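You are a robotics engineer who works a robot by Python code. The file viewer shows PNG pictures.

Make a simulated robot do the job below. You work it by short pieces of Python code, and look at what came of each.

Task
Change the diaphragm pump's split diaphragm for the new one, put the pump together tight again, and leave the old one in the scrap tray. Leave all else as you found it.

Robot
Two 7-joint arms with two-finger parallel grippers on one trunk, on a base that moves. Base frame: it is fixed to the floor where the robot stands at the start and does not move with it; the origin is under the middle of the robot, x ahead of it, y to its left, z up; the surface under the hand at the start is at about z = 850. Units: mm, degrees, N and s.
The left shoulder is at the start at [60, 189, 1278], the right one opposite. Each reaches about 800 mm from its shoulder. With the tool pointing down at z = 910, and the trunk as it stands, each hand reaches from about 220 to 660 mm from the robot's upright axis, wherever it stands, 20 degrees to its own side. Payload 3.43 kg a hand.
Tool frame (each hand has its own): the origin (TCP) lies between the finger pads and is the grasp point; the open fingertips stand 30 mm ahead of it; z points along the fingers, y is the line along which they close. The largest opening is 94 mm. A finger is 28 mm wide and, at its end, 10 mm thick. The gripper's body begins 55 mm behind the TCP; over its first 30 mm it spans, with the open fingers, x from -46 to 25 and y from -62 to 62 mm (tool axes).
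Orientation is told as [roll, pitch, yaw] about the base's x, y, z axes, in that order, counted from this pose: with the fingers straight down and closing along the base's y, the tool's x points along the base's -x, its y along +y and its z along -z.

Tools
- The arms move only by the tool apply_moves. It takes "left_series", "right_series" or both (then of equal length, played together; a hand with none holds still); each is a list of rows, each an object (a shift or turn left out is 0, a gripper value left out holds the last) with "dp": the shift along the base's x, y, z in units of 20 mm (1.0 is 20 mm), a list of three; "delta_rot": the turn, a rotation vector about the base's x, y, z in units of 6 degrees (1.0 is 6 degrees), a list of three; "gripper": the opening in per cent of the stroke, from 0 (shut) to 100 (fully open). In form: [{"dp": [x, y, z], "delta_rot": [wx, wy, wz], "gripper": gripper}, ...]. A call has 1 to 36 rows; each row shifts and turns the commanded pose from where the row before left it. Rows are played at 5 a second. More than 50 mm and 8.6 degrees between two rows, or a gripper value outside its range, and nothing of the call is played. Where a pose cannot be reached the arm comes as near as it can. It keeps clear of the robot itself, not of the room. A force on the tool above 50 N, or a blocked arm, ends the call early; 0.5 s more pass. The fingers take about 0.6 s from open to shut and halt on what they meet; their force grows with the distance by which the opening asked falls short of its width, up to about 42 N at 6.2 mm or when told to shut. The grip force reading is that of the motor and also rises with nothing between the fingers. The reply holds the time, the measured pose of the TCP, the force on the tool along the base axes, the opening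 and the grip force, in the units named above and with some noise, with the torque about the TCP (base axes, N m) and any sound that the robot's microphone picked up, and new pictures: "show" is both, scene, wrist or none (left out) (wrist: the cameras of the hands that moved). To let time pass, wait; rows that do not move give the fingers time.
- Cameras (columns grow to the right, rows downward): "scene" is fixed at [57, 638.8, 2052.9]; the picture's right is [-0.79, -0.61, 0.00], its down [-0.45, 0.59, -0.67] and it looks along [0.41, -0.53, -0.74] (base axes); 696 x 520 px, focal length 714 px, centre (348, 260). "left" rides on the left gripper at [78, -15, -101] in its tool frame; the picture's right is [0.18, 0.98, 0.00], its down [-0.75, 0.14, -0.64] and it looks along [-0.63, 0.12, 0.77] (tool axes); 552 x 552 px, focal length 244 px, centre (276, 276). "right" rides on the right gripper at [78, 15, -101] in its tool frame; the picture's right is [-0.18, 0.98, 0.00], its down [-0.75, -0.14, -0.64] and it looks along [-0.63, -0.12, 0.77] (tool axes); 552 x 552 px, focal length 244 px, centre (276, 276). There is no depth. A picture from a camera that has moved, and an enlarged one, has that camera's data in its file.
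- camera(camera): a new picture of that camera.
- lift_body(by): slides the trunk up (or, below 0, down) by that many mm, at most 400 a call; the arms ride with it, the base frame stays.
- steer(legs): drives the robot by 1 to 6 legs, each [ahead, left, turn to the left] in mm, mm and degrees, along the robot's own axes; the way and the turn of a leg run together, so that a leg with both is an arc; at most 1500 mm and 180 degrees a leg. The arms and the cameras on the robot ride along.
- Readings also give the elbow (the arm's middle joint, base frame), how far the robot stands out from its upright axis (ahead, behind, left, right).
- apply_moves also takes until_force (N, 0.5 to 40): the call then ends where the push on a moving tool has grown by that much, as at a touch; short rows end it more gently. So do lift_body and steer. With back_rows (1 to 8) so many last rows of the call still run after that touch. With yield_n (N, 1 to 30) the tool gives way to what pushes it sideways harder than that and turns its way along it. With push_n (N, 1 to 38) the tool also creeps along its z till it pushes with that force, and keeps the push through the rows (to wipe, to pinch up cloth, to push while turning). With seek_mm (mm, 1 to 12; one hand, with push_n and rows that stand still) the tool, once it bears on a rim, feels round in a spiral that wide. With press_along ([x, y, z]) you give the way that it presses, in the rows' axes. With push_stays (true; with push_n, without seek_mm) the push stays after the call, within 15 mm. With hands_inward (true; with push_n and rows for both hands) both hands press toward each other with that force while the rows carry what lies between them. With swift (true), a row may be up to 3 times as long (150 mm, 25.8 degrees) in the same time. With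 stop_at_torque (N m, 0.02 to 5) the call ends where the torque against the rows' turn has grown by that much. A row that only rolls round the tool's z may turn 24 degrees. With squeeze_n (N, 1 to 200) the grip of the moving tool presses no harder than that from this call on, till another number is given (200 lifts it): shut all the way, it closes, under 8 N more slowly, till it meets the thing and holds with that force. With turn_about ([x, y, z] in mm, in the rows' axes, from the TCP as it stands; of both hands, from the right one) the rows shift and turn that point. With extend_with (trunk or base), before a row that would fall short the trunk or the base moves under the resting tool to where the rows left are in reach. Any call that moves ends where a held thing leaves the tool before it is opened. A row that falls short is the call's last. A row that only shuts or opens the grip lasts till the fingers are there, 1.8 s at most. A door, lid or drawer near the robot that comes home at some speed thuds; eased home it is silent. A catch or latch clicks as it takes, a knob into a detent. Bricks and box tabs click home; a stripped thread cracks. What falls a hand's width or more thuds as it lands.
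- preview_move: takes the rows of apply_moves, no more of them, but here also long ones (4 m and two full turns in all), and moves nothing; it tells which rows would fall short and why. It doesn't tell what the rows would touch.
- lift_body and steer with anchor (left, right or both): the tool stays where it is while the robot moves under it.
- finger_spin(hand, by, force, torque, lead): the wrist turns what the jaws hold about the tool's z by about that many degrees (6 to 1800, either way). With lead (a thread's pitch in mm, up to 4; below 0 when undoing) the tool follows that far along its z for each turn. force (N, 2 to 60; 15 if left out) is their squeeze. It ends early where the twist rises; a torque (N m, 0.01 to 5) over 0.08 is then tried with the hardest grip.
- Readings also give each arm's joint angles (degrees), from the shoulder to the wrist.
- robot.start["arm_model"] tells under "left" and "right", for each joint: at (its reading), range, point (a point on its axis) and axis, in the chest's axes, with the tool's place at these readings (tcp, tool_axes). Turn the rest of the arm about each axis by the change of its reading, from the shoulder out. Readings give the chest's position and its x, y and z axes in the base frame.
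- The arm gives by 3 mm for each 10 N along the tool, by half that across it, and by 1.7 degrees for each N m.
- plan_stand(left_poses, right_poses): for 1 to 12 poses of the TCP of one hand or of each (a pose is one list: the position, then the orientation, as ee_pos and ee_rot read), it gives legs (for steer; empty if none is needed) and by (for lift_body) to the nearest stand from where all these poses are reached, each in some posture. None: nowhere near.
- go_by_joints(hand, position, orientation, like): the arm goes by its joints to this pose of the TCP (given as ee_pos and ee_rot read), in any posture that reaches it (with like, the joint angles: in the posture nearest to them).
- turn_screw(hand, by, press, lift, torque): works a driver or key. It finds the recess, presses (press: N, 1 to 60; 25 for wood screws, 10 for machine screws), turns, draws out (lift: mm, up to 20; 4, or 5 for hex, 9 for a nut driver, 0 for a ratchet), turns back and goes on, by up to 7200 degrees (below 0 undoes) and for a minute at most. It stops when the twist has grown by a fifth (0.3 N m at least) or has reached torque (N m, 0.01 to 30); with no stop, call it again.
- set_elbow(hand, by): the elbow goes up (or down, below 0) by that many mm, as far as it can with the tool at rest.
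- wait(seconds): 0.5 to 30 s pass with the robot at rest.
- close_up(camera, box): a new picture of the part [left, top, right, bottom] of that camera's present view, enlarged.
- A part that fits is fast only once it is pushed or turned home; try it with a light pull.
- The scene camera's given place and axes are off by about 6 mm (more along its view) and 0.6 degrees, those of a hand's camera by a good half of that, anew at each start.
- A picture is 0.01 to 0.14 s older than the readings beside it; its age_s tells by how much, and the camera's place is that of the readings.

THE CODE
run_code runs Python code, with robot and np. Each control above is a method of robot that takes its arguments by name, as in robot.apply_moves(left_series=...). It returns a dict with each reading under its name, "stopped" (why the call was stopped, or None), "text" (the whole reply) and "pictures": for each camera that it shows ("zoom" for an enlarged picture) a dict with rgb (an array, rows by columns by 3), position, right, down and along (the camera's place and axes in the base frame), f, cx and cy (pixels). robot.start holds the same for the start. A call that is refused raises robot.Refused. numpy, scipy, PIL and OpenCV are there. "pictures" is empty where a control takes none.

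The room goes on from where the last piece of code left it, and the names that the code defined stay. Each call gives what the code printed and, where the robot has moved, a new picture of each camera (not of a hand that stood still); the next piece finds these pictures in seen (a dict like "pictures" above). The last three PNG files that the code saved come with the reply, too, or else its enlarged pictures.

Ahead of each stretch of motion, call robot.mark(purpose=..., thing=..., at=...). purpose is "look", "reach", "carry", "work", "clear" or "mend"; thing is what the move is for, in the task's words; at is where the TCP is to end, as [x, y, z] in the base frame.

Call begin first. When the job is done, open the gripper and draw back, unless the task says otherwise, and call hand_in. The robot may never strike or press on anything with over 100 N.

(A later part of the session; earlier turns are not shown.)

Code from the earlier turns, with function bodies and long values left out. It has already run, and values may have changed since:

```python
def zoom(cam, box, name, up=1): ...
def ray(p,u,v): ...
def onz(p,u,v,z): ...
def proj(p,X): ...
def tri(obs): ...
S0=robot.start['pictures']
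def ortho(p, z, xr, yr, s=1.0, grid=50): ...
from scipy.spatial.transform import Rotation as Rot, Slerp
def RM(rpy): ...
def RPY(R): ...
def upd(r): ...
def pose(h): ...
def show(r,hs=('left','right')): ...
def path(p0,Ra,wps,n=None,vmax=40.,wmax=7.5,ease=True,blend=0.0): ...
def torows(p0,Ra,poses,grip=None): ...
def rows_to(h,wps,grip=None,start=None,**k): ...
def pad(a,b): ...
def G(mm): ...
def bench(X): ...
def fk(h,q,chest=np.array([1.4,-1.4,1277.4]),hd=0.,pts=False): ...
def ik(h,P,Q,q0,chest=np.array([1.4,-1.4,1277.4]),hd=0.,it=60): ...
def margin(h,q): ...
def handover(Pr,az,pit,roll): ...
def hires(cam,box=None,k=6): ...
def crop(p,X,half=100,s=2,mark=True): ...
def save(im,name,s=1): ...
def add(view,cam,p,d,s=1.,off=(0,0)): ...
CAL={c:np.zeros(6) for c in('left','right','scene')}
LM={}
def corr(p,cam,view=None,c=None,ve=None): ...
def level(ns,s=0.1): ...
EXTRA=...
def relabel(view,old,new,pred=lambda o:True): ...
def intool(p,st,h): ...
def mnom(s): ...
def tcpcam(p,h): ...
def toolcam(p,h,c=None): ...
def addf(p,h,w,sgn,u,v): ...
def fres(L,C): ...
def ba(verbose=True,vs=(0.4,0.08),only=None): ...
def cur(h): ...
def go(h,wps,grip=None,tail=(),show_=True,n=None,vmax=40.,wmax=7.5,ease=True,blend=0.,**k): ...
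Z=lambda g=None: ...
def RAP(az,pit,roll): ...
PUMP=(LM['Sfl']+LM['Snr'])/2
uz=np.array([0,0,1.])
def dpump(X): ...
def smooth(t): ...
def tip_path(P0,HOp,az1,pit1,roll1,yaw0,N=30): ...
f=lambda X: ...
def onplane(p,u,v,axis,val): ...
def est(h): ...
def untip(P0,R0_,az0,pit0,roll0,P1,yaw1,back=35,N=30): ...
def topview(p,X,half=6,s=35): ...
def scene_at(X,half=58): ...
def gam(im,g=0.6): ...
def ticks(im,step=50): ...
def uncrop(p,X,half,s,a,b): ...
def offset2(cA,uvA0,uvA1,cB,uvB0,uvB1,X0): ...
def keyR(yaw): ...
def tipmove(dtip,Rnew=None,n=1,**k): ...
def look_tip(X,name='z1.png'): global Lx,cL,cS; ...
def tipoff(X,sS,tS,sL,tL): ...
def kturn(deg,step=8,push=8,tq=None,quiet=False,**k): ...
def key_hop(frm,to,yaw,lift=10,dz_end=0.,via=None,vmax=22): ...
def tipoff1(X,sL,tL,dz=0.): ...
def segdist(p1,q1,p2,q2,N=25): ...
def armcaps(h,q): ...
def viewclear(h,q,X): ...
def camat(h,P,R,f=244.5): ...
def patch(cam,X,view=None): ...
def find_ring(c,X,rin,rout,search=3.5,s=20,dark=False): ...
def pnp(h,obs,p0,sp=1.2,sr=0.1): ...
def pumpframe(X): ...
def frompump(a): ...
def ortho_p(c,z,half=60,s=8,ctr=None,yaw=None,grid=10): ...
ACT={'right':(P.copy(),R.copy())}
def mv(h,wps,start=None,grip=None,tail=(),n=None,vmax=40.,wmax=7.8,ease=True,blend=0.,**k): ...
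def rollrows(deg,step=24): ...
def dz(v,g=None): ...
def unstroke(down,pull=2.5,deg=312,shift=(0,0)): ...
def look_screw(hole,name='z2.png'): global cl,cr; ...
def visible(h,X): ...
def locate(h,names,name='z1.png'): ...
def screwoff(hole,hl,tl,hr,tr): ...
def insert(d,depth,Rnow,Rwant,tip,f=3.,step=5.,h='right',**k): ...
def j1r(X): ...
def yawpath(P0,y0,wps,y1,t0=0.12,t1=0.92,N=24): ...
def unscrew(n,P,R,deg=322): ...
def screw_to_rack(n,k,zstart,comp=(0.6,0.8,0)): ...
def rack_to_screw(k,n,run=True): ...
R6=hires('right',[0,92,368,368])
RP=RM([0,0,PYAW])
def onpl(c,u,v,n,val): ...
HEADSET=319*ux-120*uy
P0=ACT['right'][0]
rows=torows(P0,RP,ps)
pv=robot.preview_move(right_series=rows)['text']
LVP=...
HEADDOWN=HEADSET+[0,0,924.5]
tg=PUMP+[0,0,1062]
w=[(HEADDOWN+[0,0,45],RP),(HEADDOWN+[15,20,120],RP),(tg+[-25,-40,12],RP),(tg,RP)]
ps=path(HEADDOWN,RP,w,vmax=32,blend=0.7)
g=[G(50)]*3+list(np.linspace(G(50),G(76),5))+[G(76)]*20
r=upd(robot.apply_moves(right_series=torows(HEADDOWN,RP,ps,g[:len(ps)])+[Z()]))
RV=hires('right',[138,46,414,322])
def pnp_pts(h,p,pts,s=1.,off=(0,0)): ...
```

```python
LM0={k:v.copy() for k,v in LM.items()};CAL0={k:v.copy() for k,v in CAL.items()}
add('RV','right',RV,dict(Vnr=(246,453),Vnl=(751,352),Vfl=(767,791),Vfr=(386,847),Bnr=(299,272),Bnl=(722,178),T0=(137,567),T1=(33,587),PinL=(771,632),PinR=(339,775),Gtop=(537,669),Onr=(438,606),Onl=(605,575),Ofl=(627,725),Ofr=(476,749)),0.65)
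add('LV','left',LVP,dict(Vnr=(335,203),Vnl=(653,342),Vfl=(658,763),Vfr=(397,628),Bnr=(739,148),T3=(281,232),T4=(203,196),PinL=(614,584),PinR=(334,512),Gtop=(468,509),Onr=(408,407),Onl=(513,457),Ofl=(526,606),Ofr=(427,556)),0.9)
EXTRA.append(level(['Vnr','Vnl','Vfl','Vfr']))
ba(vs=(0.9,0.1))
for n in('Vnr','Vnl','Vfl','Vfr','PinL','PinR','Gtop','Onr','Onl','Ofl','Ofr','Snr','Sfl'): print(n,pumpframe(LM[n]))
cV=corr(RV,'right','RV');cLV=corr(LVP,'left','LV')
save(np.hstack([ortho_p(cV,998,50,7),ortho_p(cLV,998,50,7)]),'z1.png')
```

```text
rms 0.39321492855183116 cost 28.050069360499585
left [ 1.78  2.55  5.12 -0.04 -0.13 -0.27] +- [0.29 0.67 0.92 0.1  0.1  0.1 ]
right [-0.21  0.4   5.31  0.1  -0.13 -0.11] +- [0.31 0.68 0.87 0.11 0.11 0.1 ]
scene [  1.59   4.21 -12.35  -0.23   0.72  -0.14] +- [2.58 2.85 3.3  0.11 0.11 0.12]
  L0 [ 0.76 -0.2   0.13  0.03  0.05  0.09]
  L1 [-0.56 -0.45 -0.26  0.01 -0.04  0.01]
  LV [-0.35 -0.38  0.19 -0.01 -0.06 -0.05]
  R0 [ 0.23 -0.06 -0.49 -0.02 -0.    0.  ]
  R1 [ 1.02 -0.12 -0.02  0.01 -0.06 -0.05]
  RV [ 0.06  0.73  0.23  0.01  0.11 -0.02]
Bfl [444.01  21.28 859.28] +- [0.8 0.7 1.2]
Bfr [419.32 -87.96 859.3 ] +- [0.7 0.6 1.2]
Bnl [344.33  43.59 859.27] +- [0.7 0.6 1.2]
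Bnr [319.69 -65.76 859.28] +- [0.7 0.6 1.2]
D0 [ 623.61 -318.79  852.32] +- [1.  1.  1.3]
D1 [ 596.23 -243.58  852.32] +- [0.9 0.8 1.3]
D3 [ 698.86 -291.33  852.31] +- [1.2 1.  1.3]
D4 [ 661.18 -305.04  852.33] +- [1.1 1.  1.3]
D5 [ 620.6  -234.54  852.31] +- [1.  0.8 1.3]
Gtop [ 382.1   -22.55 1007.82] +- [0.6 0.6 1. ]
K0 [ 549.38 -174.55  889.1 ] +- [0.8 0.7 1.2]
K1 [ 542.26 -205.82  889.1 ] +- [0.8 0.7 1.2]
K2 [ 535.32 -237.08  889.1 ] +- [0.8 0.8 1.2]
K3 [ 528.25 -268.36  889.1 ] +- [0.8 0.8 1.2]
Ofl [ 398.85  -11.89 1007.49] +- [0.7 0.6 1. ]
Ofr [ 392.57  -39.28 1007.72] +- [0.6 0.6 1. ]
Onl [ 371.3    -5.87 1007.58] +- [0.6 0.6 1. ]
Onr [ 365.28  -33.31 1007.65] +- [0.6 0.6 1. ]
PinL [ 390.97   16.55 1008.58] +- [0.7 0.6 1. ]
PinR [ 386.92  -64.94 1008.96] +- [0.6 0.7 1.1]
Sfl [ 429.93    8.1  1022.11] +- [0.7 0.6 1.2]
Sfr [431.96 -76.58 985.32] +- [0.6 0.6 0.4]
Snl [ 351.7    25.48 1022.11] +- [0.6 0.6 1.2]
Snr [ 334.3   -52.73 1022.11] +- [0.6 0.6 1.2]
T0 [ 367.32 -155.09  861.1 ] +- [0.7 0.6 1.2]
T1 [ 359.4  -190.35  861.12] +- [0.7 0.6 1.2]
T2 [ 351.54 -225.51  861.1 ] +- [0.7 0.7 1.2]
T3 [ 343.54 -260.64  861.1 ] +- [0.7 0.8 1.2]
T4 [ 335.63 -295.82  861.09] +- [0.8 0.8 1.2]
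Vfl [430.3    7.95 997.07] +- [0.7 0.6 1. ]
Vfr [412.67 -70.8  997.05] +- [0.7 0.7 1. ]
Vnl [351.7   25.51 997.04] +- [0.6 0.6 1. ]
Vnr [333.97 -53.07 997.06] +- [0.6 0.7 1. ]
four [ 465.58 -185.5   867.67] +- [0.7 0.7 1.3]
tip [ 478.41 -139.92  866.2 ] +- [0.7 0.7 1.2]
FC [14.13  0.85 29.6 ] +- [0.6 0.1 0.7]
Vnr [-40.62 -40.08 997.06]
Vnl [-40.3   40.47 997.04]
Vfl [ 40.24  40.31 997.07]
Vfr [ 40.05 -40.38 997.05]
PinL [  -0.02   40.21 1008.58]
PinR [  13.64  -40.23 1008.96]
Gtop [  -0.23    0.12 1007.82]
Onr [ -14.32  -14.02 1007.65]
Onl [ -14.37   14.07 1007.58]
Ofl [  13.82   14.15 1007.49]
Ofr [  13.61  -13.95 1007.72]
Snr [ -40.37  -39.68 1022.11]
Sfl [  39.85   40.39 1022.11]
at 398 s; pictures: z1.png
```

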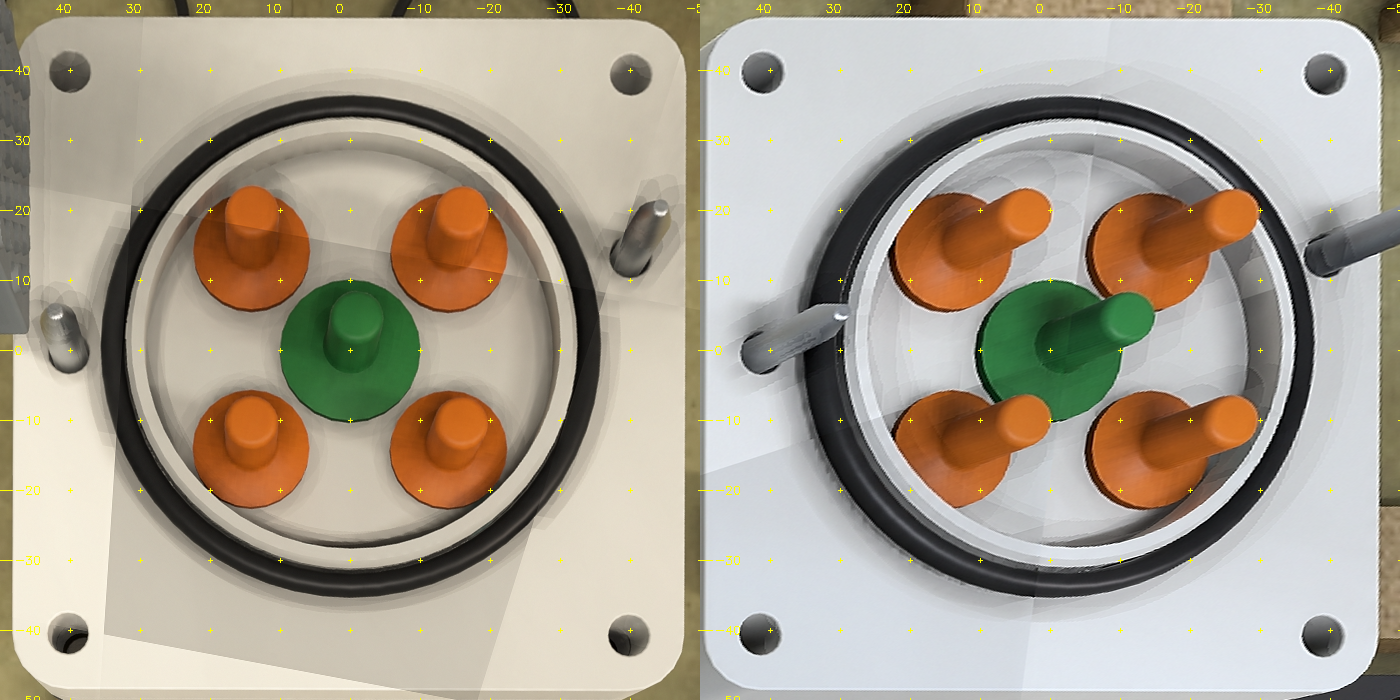

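```python
LM['Sfr']=LM0['Sfr'].copy()
def dist(a,b,v,s=0.1): return lambda L,C:(np.linalg.norm(L[a]-L[b])-v)/s
EXTRA+=[dist('Snr','Snl',80),dist('Snl','Sfl',80),dist('Vnr','Vnl',80),dist('Vnl','Vfl',80),dist('Vfl','Vfr',80),dist('Vfr','Vnr',80),dist('D0','D1',80),dist('K0','K3',96),dist('T0','T4',144),
        lambda L,C:np.array([L['K0'][2]-890,L['T0'][2]-862,L['Bnr'][2]-860])/0.4,
        lambda L,C:(L['Sfr']-(L['Snr']+L['Sfl']-L['Snl']))/0.05]
ba(vs=(0.9,0.1),only=['Snr','Sfl','Vnr','Vfl','K0','K3','T0','T4','D0','D1','PinL','PinR','Gtop','tip','FC'])
for n in('fr','fl','nl','nr'): LM['H'+n]=LM['S'+n]-[0,0,5]
PUMP=np.mean([LM[a+b] for a in 'SV' for b in('fr','fl','nl','nr')],0)*[1,1,0]
e=sum(LM[a+'fl']-LM[a+'nl']+LM[a+'fr']-LM[a+'nr'] for a in 'SV');PYAW=np.degrees(np.arctan2(e[1],e[0]));print(PUMP,PYAW)
ux=np.array([np.cos(np.radians(PYAW)),np.sin(np.radians(PYAW)),0]);uy=np.array([-ux[1],ux[0],0]);RP=RM([0,0,PYAW])
for n in('Vnr','Vnl','Vfl','Vfr','PinL','PinR','Gtop','Snr','Sfl'): print(n,pumpframe(LM[n]))
def campose(c,h):
    tcn=toolcam(c,h);R=np.c_[c['right'],c['down'],c['along']]@np.c_[tcn['right'],tcn['down'],tcn['along']].T
    u,_,vt=np.linalg.svd(R);R=u@vt;return c['position']-R@tcn['position'],R
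cV=corr(RV,'right','RV');cLV=corr(LVP,'left','LV')
P,R=campose(cV,'right');print(P,RPY(R));ACT['right']=(P,R)
ZV=LM['Vnr'][2]
save(np.hstack([ortho_p(cV,ZV+4,40,8),ortho_p(cLV,ZV+4,40,8)]),'z1.png')
```

```text
rms 0.4204915560238824 cost 31.6373353259604
left [ 1.71  2.52  5.29 -0.07 -0.12 -0.24] +- [0.28 0.57 0.69 0.1  0.1  0.1 ]
right [-0.11  0.47  5.31  0.09 -0.15 -0.11] +- [0.3  0.57 0.61 0.1  0.1  0.1 ]
scene [  2.21   4.29 -10.22  -0.22   0.71  -0.13] +- [2.5  2.7  2.45 0.1  0.11 0.11]
  L0 [ 0.8  -0.17  0.07  0.03  0.04  0.07]
  L1 [-0.68 -0.39 -0.29  0.02 -0.05  0.01]
  LV [-1.3  -0.82  0.48 -0.01 -0.07 -0.04]
  R0 [ 0.73 -0.03 -0.45 -0.01  0.03  0.03]
  R1 [ 0.69  0.04 -0.41  0.   -0.04 -0.04]
  RV [ 0.4   0.72  0.36 -0.    0.07 -0.05]
D0 [ 623.19 -318.35  853.11] +- [0.8 0.8 0.5]
D1 [ 595.84 -243.18  853.11] +- [0.8 0.8 0.5]
Gtop [ 381.86  -22.2  1008.84] +- [0.6 0.6 0.6]
K0 [ 549.07 -174.24  889.89] +- [0.7 0.7 0.3]
K3 [ 527.97 -267.89  889.89] +- [0.7 0.7 0.3]
PinL [ 390.69   16.63 1009.54] +- [0.6 0.6 0.6]
PinR [ 386.64  -64.31 1010.  ] +- [0.6 0.6 0.6]
Sfl [ 429.81    7.92 1022.54] +- [0.6 0.6 0.7]
Snr [ 334.36  -52.71 1022.55] +- [0.6 0.5 0.7]
T0 [ 367.35 -154.81  861.91] +- [0.6 0.6 0.3]
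T4 [ 335.69 -295.28  861.89] +- [0.7 0.6 0.3]
Vfl [429.74   8.03 998.15] +- [0.6 0.6 0.5]
Vnr [334.06 -52.52 998.16] +- [0.6 0.6 0.5]
tip [ 478.25 -139.69  867.  ] +- [0.6 0.6 0.5]
FC [14.01  0.85 29.63] +- [0.5 0.1 0.6]
[381.99 -22.33   0.  ] -12.631428540352987
Vnr [-40.17 -39.94 998.16]
Vnl [-40.05  40.06 998.13]
Vfl [ 39.95  40.06 998.15]
Vfr [ 39.87 -39.97 998.18]
PinL [  -0.04   39.91 1009.54]
PinR [  13.71  -39.95 1010.  ]
Gtop [  -0.16    0.1  1008.84]
Snr [ -39.84  -40.07 1022.55]
Sfl [  40.05   39.97 1022.54]
[ 382.09  -21.82 1063.34] [ -0.13  -0.09 -12.48]
at 398 s; pictures: z1.png
```

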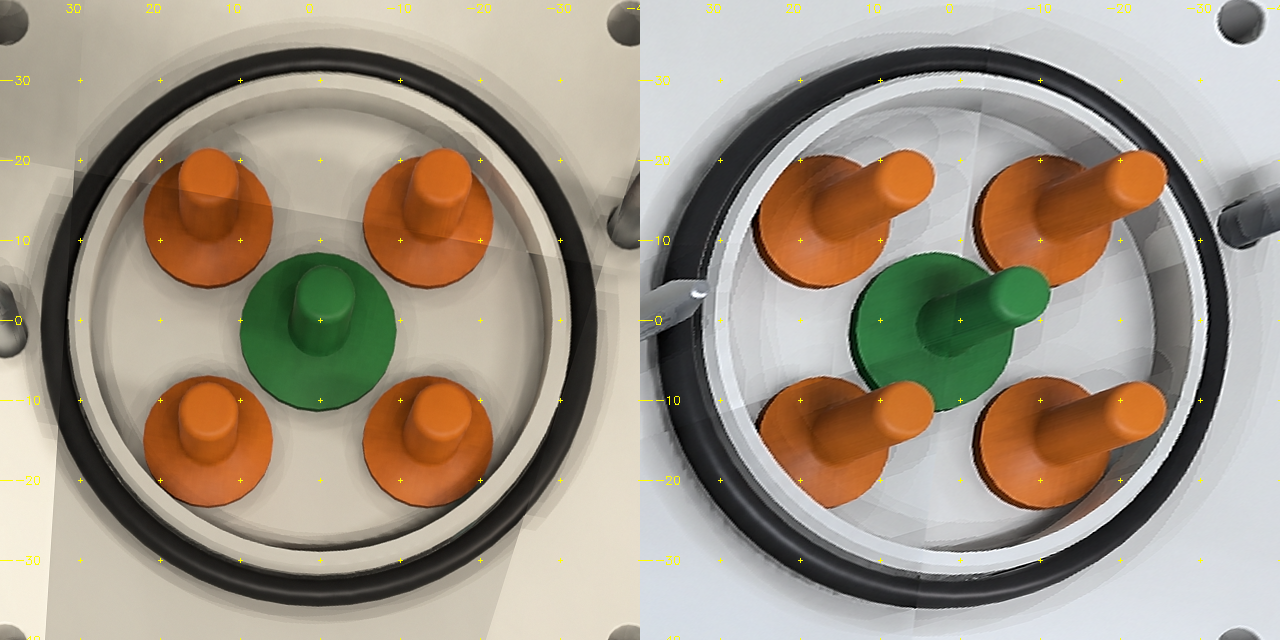

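```python
RQ=RM([0,0,PYAW+90])
r=mv('right',[(PUMP+[0,0,1048],RQ),(PUMP+[0,0,1033],RQ)],vmax=12,wmax=16,grip=G(78),swift=True,tail=[Z()])
def locateV(h,names,name='z1.png'):
    obs=[];ims=[]
    for n in names:
        X=LM[n]
        if not visible(h,X): continue
        p=patch(h,X);c=corr(p,h)
        Y,im,sc=find_ring(c,X,0,{'V':2.95,'T':2.5,'K':2.85,'H':3.0,'G':2.9,'D':2.9}[n[0]],dark=True)
        u,v=proj(c,Y);obs.append((p,X,u,v));ims.append(im)
    P,R,ve,res=pnp(h,obs,p)
    if name: save(np.hstack(ims),name)
    print('located',P,pumpframe(P),RPY(R),'res',res.round(1),'readings',est(h)[0]);return P,R,ve
P,R,ve=locateV('right',['Vnr','Vfr','T0','T1','T2'])
```

```text
t 400.4 stopped: None
  right [382.0, -21.1, 1033.2] [0.5, -0.1, 77.3] F [-0.4, -0.1, 0.2] T [0.01, -0.01, 0.01] w 77.7 gf 0.0 j [-27.2, 22.6, 37.2, 95.1, 0.9, 25.3, -51.0]
located [ 382.09  -22.1  1032.5 ] [   0.04    0.24 1032.5 ] [ 0.48 -0.07 77.51] res [ 0.  -0.  -0.1 -0. ] readings [ 381.7   -21.13 1032.69]
at 400 s; pictures: scene, right, z1.png
```

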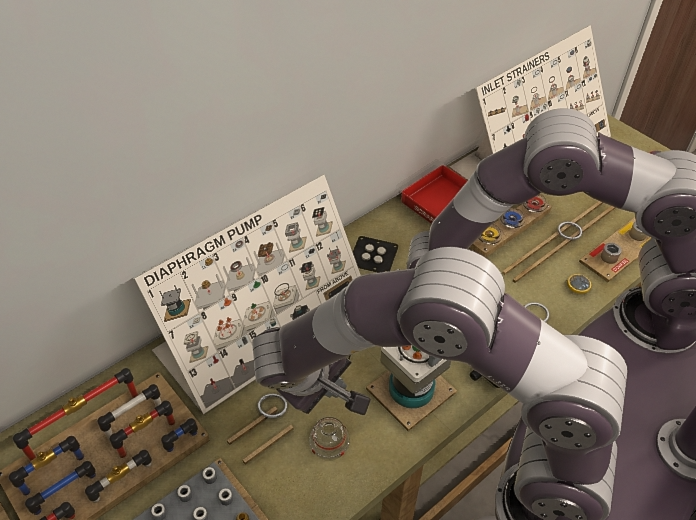

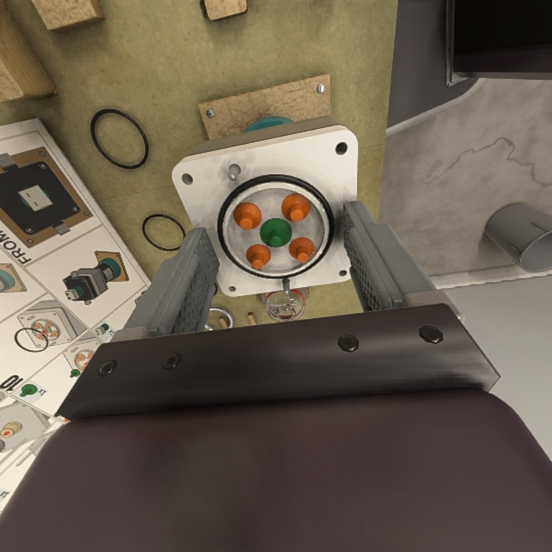

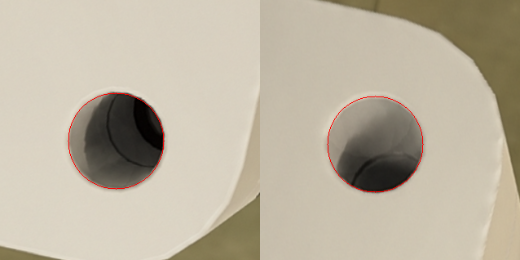

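```python
w=np.degrees(Rot.from_matrix(RQ@R.T).as_rotvec())*[1,1,0]
rows=[{'dp':[0,-0.01,-2/20],'delta_rot':(w/6).tolist()},dz(-1.2),dz(-1),dz(-1),dz(-1),dz(-1),dz(0.3)]
r=upd(robot.apply_moves(right_series=rows,until_force=2.5,back_rows=1));show(r,('right',))
P,R,ve=locateV('right',['Vnr','Vfr','Vfl','Vnl'])
Lx=hires('left',[116,76,208,168]);save(Lx,'z2.png',1.6)
```

```text
t 402.2 stopped: None
  right [381.7, -21.1, 1029.3] [-0.1, 0.0, 77.4] F [0.0, 0.5, 1.1] T [-0.03, 0.0, 0.0] w 77.7 gf 0.1 j [-27.5, 22.8, 37.7, 95.3, -0.1, 24.0, -49.9]
located [ 381.61  -22.19 1028.66] [  -0.41    0.05 1028.66] [-0.2  -0.11 77.46] res [ 0.1 -0.4  0.   0.4 -0.   0.4 -0.2 -0.3] readings [ 381.28  -21.46 1028.54]
at 402 s; pictures: scene, right, z1.png, z2.png
```

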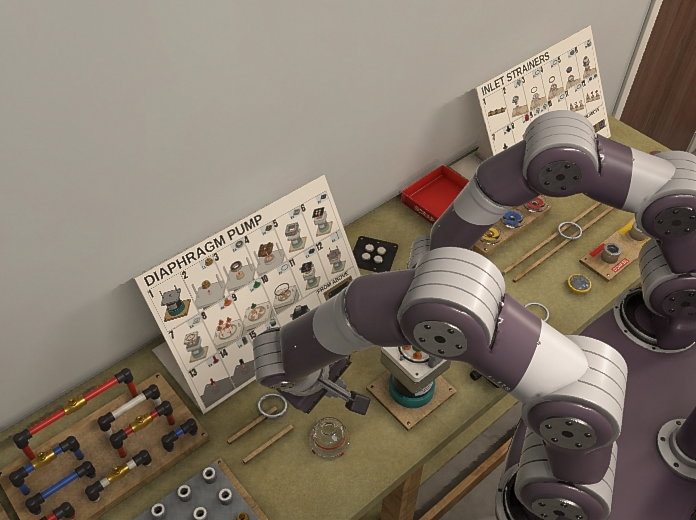

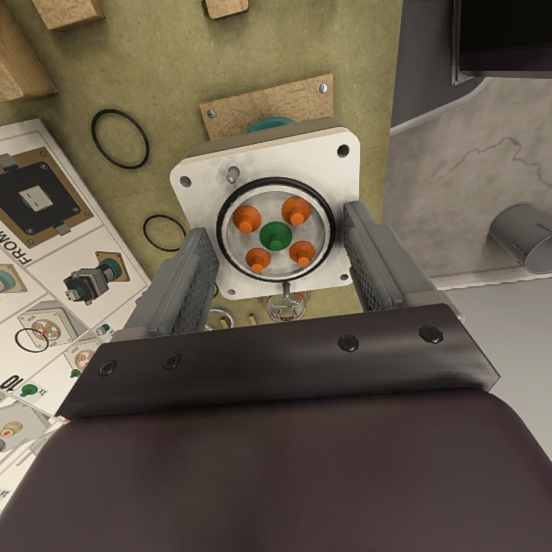

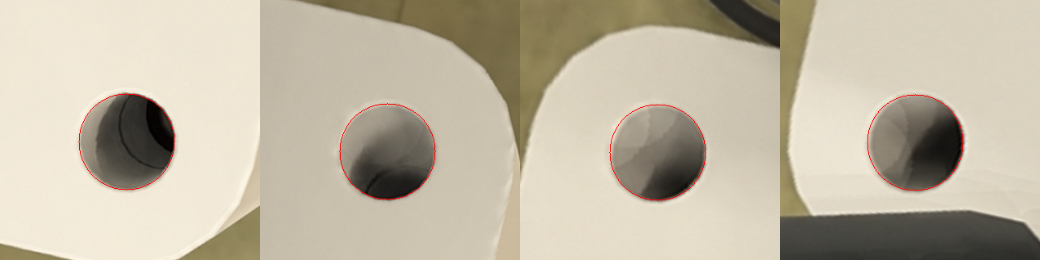

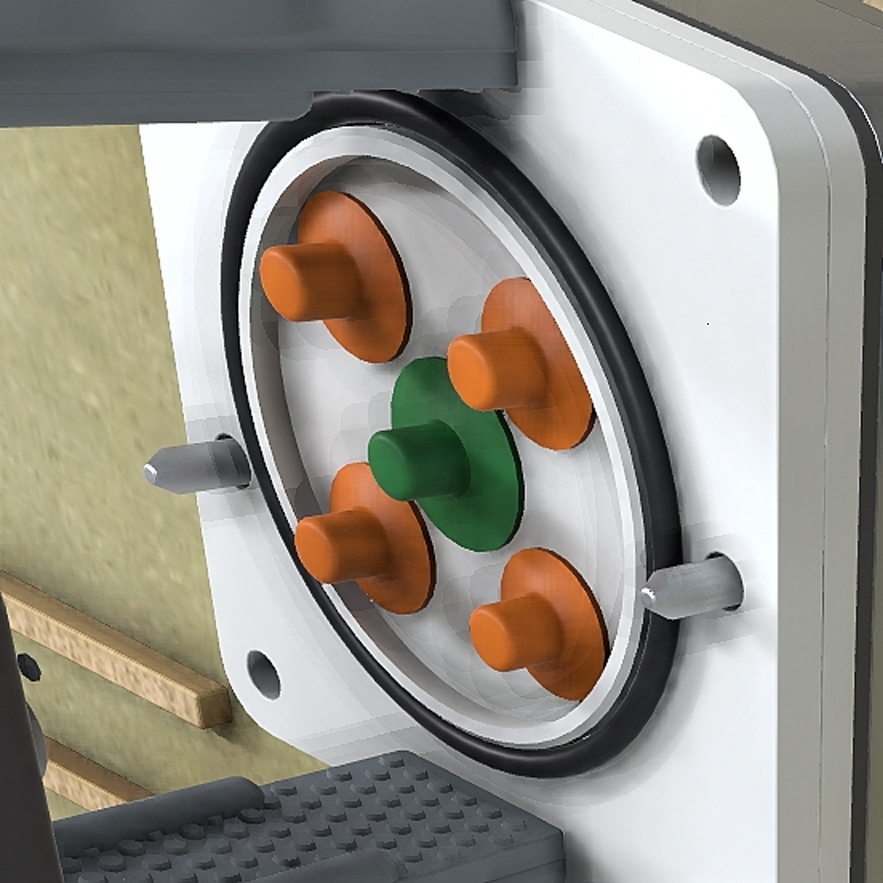

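```python
VGRIP=(P.copy(),R.copy());RV0=hires('right',[138,92,414,322])
r=upd(robot.apply_moves(right_series=[Z(0)],squeeze_n=22));show(r,('right',))
robot.mark(purpose='carry',thing='valve plate',at=[476,-333,905])
r=upd(robot.apply_moves(right_series=[dz(2),dz(2),dz(2),Z(),Z(),Z()],until_force=12));show(r,('right',));print(r['text'])
Lx=hires('left',[70,30,254,214]);save(Lx,'z2.png',0.9)
```

```text
t 403.0 stopped: None
  right [382.5, -21.6, 1030.5] [0.0, 0.1, 77.4] F [-0.8, -0.4, 1.0] T [0.0, 0.02, 0.01] w 69.9 gf 20.8 j [-27.5, 23.0, 37.5, 95.0, -0.2, 24.3, -49.7]
t 404.4 stopped: None
  right [381.7, -21.8, 1035.5] [0.0, 0.1, 77.4] F [-0.6, 0.0, 0.1] T [-0.01, -0.03, 0.01] w 69.9 gf 20.7 j [-27.5, 22.2, 37.2, 95.4, -0.2, 25.0, -49.7]
t: 404.4
left_ee_pos: [404.0, 199.1, 1139.8]
left_ee_rot: [-27.9, -3.9, -7.6]
left_force: [-0.6, -0.2, -0.5]
left_mean force: [0.06, -0.07, 0.0]
left_wrist_torque: [-0.03, -0.02, 0.0]
left_width: 3.0
left_finger_force: 41.5
left_joint angles: [17.3, 10.2, 36.0, 96.0, 34.5, 52.4, -51.0]
left_elbow: [220.8, 236.9, 1513.8]
right_ee_pos: [381.7, -21.8, 1035.5]
right_ee_rot: [0.0, 0.1, 77.4]
right_force: [-0.6, 0.0, 0.1]
right_mean force: [0.2, -0.09, 0.19]
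right_wrist_torque: [-0.01, -0.03, 0.01]
right_width: 69.9
right_finger_force: 20.7
right_joint angles: [-27.5, 22.2, 37.2, 95.4, -0.2, 25.0, -49.7]
right_elbow: [251.3, -90.1, 1473.5]
right joints allow a turn about the tool's z of: [220.0, -120.0]
trunk travel left (down, up): [-845.0, 145.0]
robot x, y, heading: [1.9, -3.3, -0.2]
stands out: [459.0, 230.0, 358.0, 276.0]
chest position: [2.0, 0.8, 1272.8]
chest axes: [[1.0, 0.0, -0.0015], [0.0, 1.0, -0.0007], [0.0015, 0.0007, 1.0]]
at 404 s; pictures: scene, right, z2.png
```

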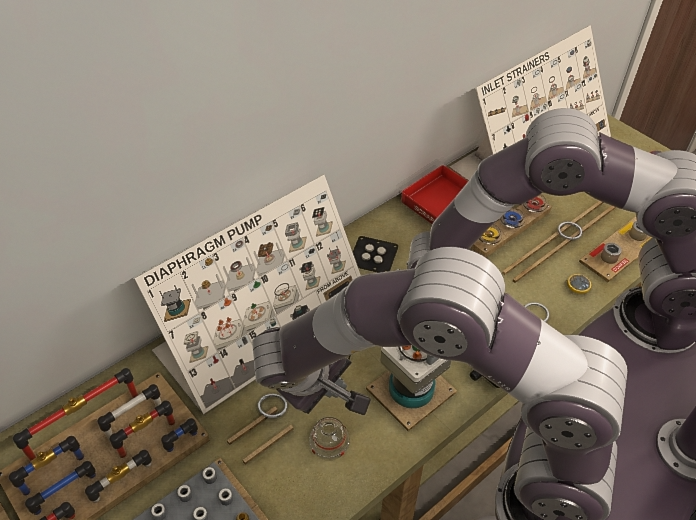

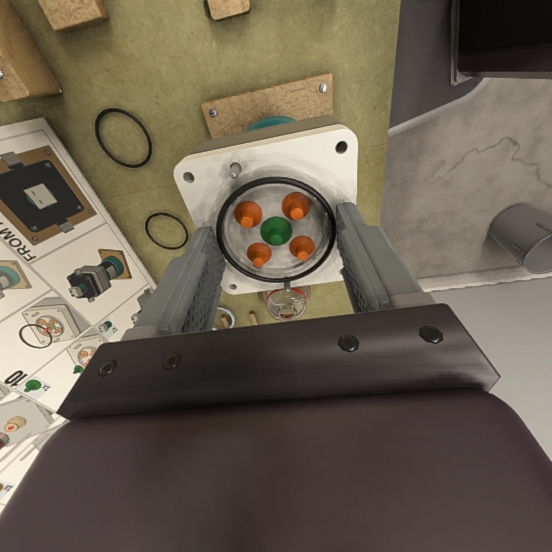

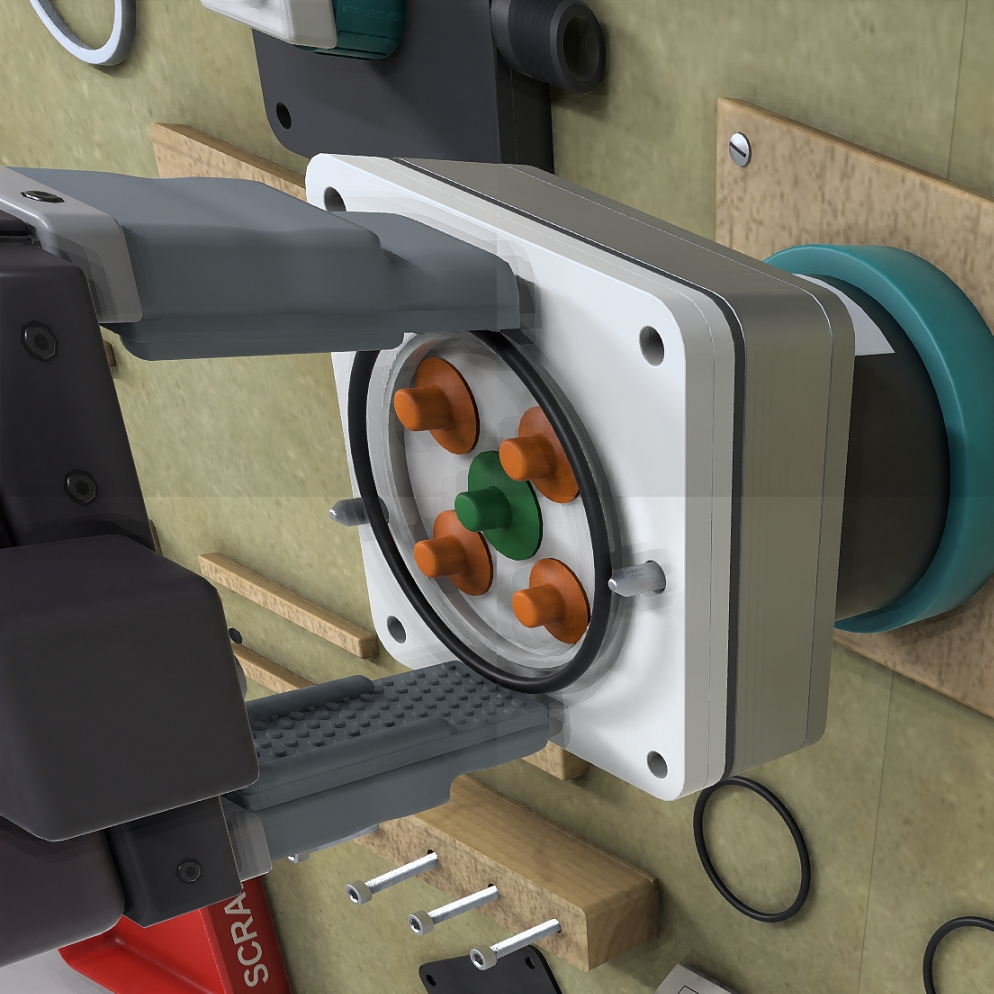

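```python
cR6=corr(R6,'right')
def bn(X): return np.array([X@ux,X@uy,X[2]])
def unbn(a): return a[0]*ux+a[1]*uy+a[2]*uz
for a,b in(((684,94),(362,645)),((717,231),(377,733)),((378,156),(203,564)),((442,281),(224,654))):
    X,res=tri([(cR6,a[0]/.5,a[1]/.5),(cLV,b[0]/.9,b[1]/.9)]);print(X,bn(X),res)
print('strip',bn(LM['T0']),bn(LM['T4']),'rack',bn(LM['K3']),'pump',bn(PUMP))
save(ortho_p(corr(S0['right'],'right','R0'),850,200,2.6,ctr=unbn([500,-250,0]),grid=50),'z1.png')
```

```text
[ 470.94 -288.92  857.44] [ 522.72 -178.95  857.44] [0.48, 0.48]
[ 505.64 -297.48  856.56] [ 558.46 -179.71  856.56] [0.65, 0.65]
[ 451.75 -374.9   858.44] [ 522.8  -267.04  858.44] [1.04, 1.04]
[ 486.44 -382.54  858.51] [ 558.32 -266.91  858.51] [1.24, 1.24]
strip [392.31 -70.73 861.91] [ 392.13 -214.73  861.89] rack [ 573.77 -145.95  889.89] pump [377.63  61.75   0.  ]
at 404 s; pictures: z1.png
```

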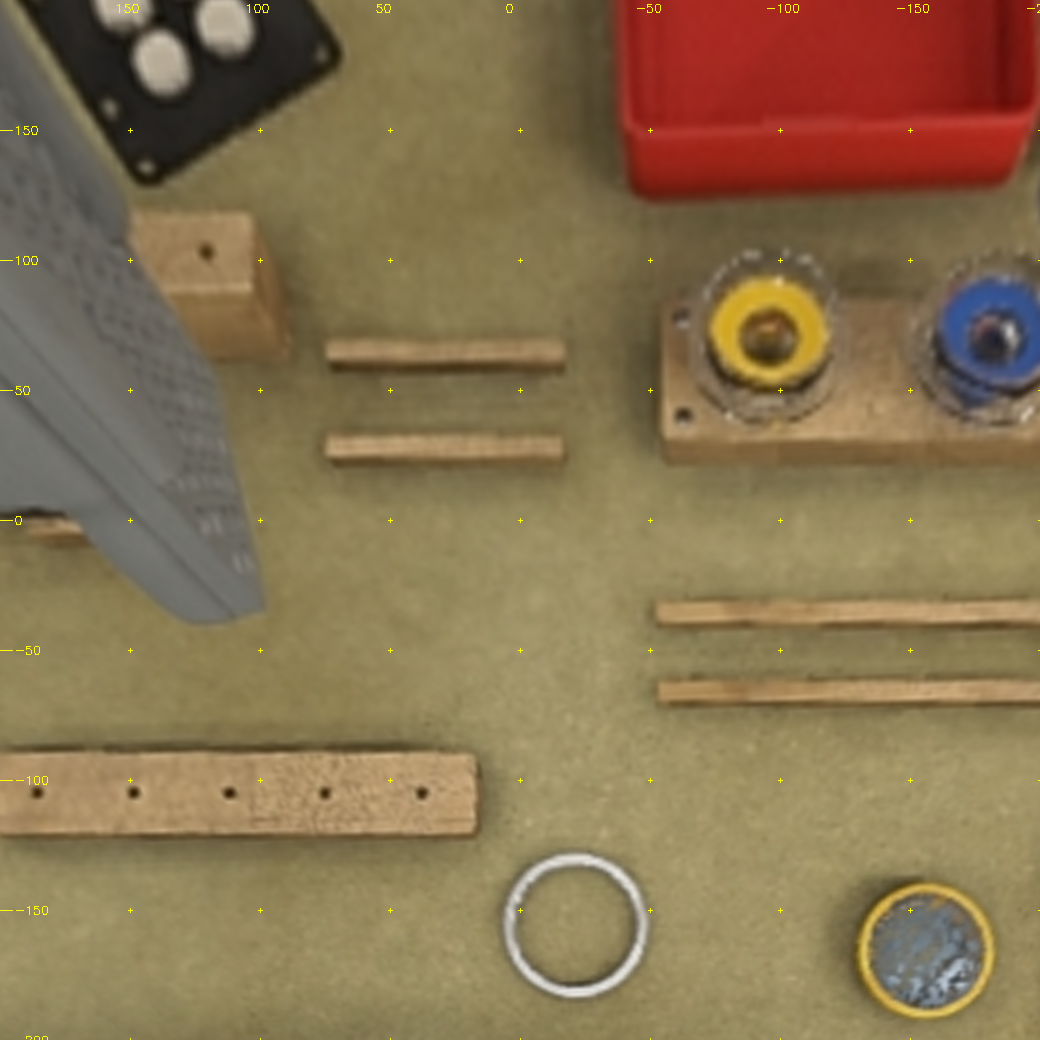

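```python
P0=PUMP+[0,0,1034.7];ORSET=unbn([464,-200,880.5])
w=[(P0+[0,0,28],RQ),(P0+(ORSET-P0)*[0.5,0.5,0]+[0,0,28],RQ),(ORSET+[0,0,70],RQ),(ORSET+[0,0,8],RQ)]
ps=path(P0,RQ,w,vmax=32,blend=0.5);print([pumpframe(q).round() for q,Q in ps])
robot.mark(purpose='carry',thing='O-ring',at=ORSET.tolist())
r=upd(robot.apply_moves(right_series=torows(P0,RQ,ps)));show(r,('right',))
r=upd(robot.apply_moves(right_series=[dz(-4),dz(-2),dz(-1.5),dz(-1.5),dz(-1.5),dz(-1.5),dz(0.3)],until_force=2.5,back_rows=1));show(r,('right',))
RO=hires('right',[138,92,414,368]);save(RO,'z1.png',0.6)
LV2=hires('left',[70,30,254,214]);save(LV2,'z2.png',0.9)
```

```text
[array([   0.,   -1., 1051.]), array([   5.,  -15., 1063.]), array([  14.,  -43., 1063.]), array([  23.,  -71., 1063.]), array([  33.,  -99., 1063.]), array([  42., -127., 1061.]), array([  50., -150., 1046.]), array([  57., -172., 1027.]), array([  64., -194., 1008.]), array([  71., -216.,  989.]), array([  79., -238.,  971.]), array([  85., -258.,  951.]), array([  86., -262.,  923.]), array([  86., -262.,  900.]), array([  86., -262.,  888.])]
t 407.9 stopped: None
  right [407.3, -295.4, 890.0] [0.0, 0.1, 77.4] F [0.1, 0.3, 0.1] T [0.02, -0.02, -0.02] w 69.9 gf 20.2 j [17.3, 45.8, 42.4, 80.5, 0.3, 11.1, -95.0]
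t 410.5 stopped: None
  right [408.5, -295.7, 880.4] [0.0, 0.1, 77.4] F [0.4, 0.5, -0.1] T [-0.03, 0.01, -0.03] w 69.9 gf 20.9 j [17.1, 47.7, 42.2, 79.0, 0.3, 10.9, -94.8]
at 411 s; pictures: scene, right, z1.png, z2.png
```

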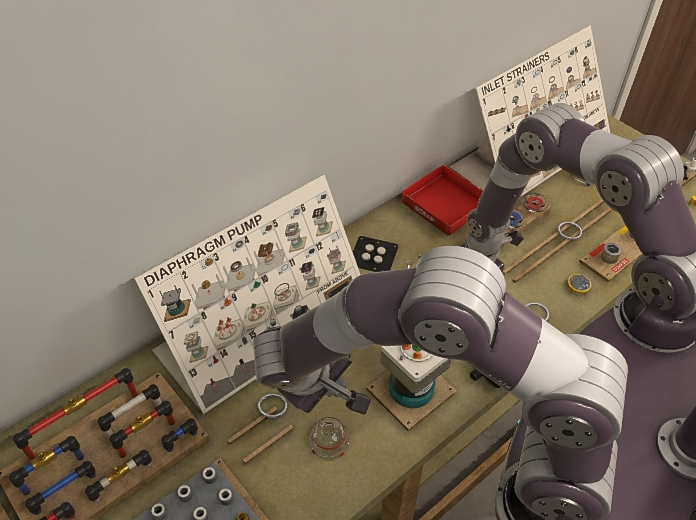

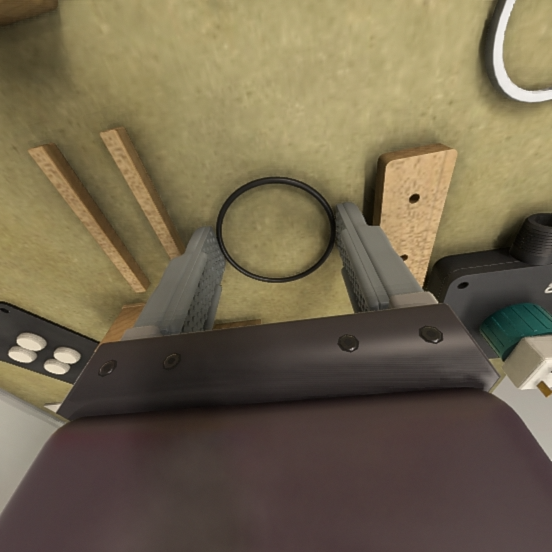

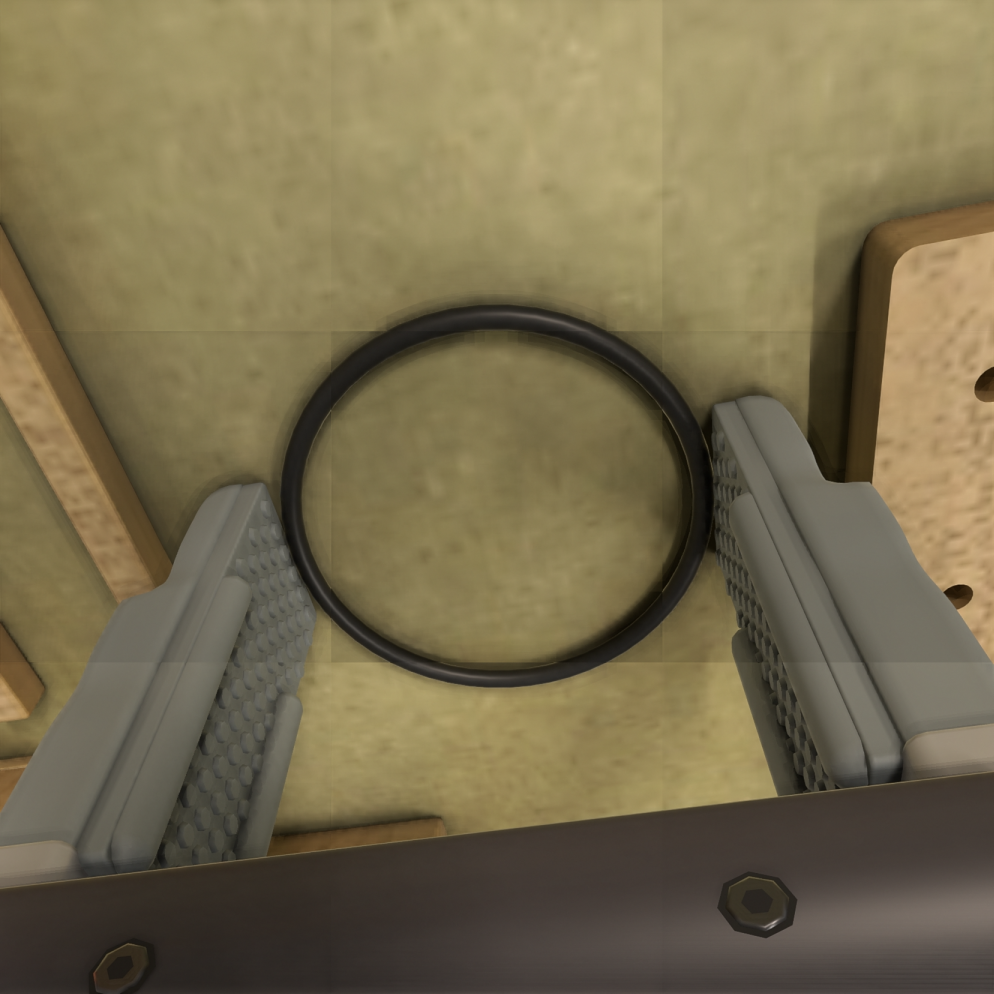

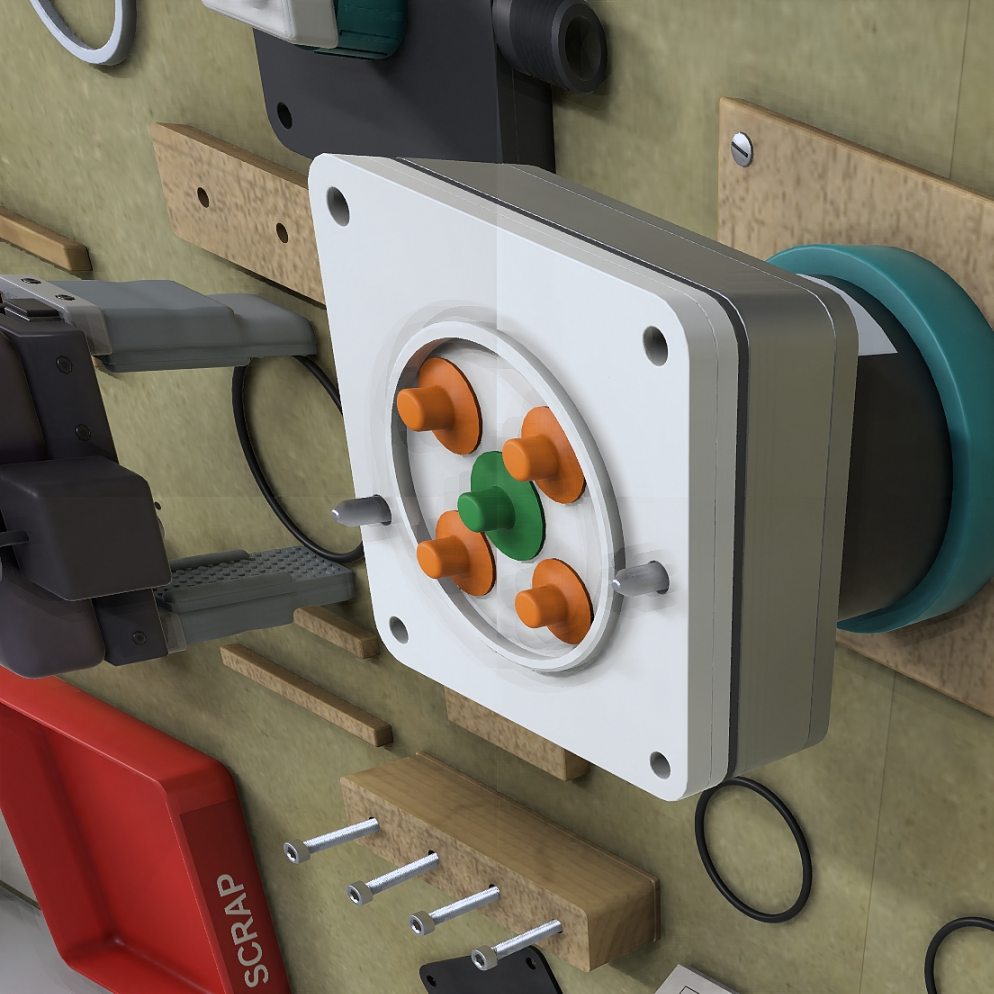

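```python
robot.mark(purpose='clear',thing='O-ring',at=(ORSET+[0,0,40]).tolist())
r=upd(robot.apply_moves(right_series=[Z(G(77))]))
P0=ORSET.copy();tg=PUMP+[0,0,1033]
w=[(P0+[0,0,45],RQ),(P0+(tg-P0)*[0.5,0.5,0]+[0,0,180],RQ),(tg+[0,-8,30],RQ),(tg+[0,0,14],RQ),(tg,RQ)]
ps=path(P0,RQ,w,vmax=32,blend=0.5);print([pumpframe(q).round() for q,Q in ps])
robot.mark(purpose='reach',thing='valve plate',at=(PUMP+[0,0,1028.7]).tolist())
g=[G(77)]*3+[G(72)]*30
r=upd(robot.apply_moves(right_series=torows(P0,RQ,ps,g[:len(ps)])+[Z()]));show(r,('right',))
P,R,ve=locateV('right',['Vnr','Vfr','Vfl'])
```

```text
[array([  86., -262.,  898.]), array([  85., -258.,  925.]), array([  79., -240.,  948.]), array([  72., -218.,  971.]), array([  65., -197.,  993.]), array([  58., -175., 1015.]), array([  51., -153., 1037.]), array([  43., -131., 1057.]), array([  34., -102., 1061.]), array([  23.,  -72., 1062.]), array([  13.,  -42., 1062.]), array([   4.,  -13., 1061.]), array([   0.,   -1., 1045.]), array([   0.,    0., 1033.])]
t 415.4 stopped: None
  right [383.3, -21.5, 1032.5] [0.0, 0.1, 77.4] F [-1.5, 0.1, 1.0] T [0.01, 0.0, -0.02] w 71.3 gf 0.1 j [-27.5, 22.6, 37.2, 95.4, -0.3, 24.7, -49.6]
located [ 381.9   -21.99 1031.65] [  -0.16    0.31 1031.65] [-0.17  0.08 77.38] res [ 0.  -0.5  0.2  0.6 -0.3 -0.1] readings [ 382.54  -21.64 1032.07]
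at 415 s; pictures: scene, right, z1.png
```

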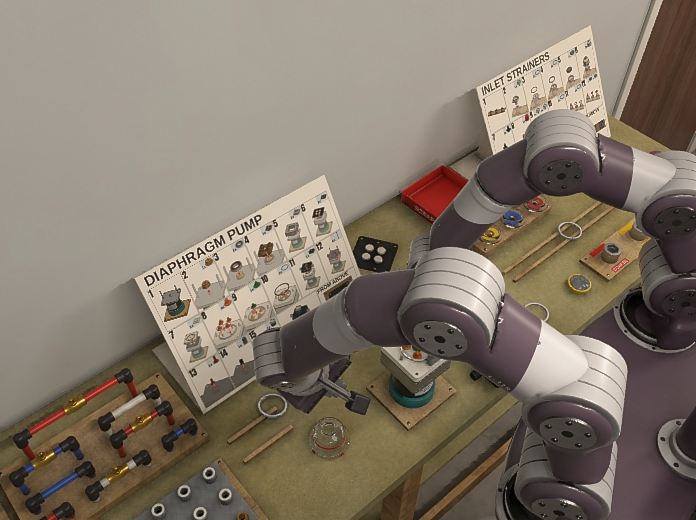

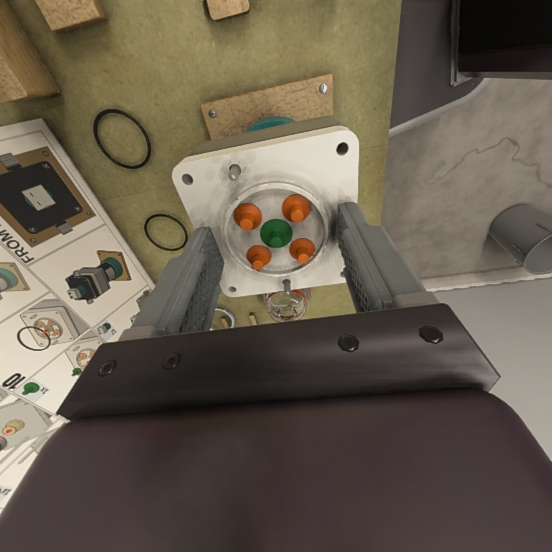

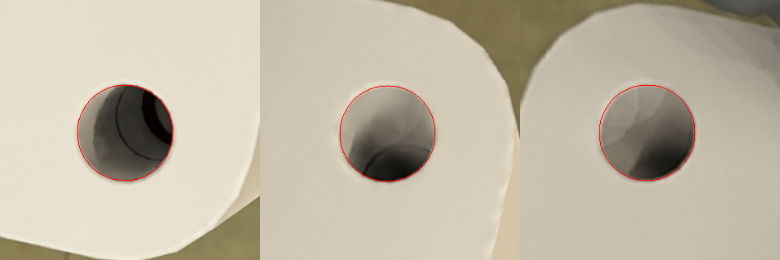

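```python
rows=[{'dp':[0,-0.012,-1.6/20]},dz(-1),dz(-1),dz(-1),dz(-1),dz(0.2)]
r=upd(robot.apply_moves(right_series=rows,until_force=2.5,back_rows=1));show(r,('right',))
r=upd(robot.apply_moves(right_series=[Z(0)],squeeze_n=200));show(r,('right',))
P,R,ve=locateV('right',['Vnr','Vfr','Vfl','Vnl']);VGRIP=(P.copy(),R.copy())
robot.mark(purpose='carry',thing='valve plate',at=(unbn([540.5,-226,903])).tolist())
r=upd(robot.apply_moves(right_series=[dz(1.5),dz(2.5),dz(4),dz(5),dz(5),dz(5),dz(5),dz(5),dz(5),Z(),Z()],until_force=8));show(r,('right',));print(r.get('right_mean force'))
Lx=hires('left',[70,30,254,214]);save(Lx,'z2.png',0.9)
```

```text
t 417.1 stopped: stopped in row 6 (right hand): the force on the tool changed by as much as was asked; the commanded pose now lies on the row's line, as far along as the tool got
  right [382.4, -20.6, 1028.3] [0.0, 0.1, 77.4] F [0.2, -0.7, -0.5] T [-0.03, -0.02, 0.0] w 71.3 gf 0.0 j [-27.5, 23.1, 37.4, 95.2, -0.3, 24.3, -49.6]
t 417.8 stopped: None
  right [382.1, -21.0, 1028.5] [0.1, -0.1, 77.4] F [0.1, -0.3, 2.3] T [-0.08, -0.03, -0.03] w 61.8 gf 42.2 j [-27.4, 23.0, 37.4, 95.2, 0.1, 24.2, -50.1]
located [ 381.88  -22.11 1028.89] [  -0.15    0.18 1028.89] [-0.05 -0.03 77.54] res [-0.2  1.6 -0.3 -0.  -2.   0.3 27.3 -9.2] readings [ 381.73  -21.94 1028.19]
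t 420.2 stopped: None
  right [381.3, -22.1, 1065.9] [-0.1, -0.2, 77.5] F [-0.3, 0.1, -1.3] T [0.0, 0.01, -0.01] w 61.8 gf 42.0 j [-27.4, 17.9, 35.1, 97.6, 0.1, 29.1, -50.1]
[-0.03, 0.13, -1.16]
at 420 s; pictures: scene, right, z1.png, z2.png
```

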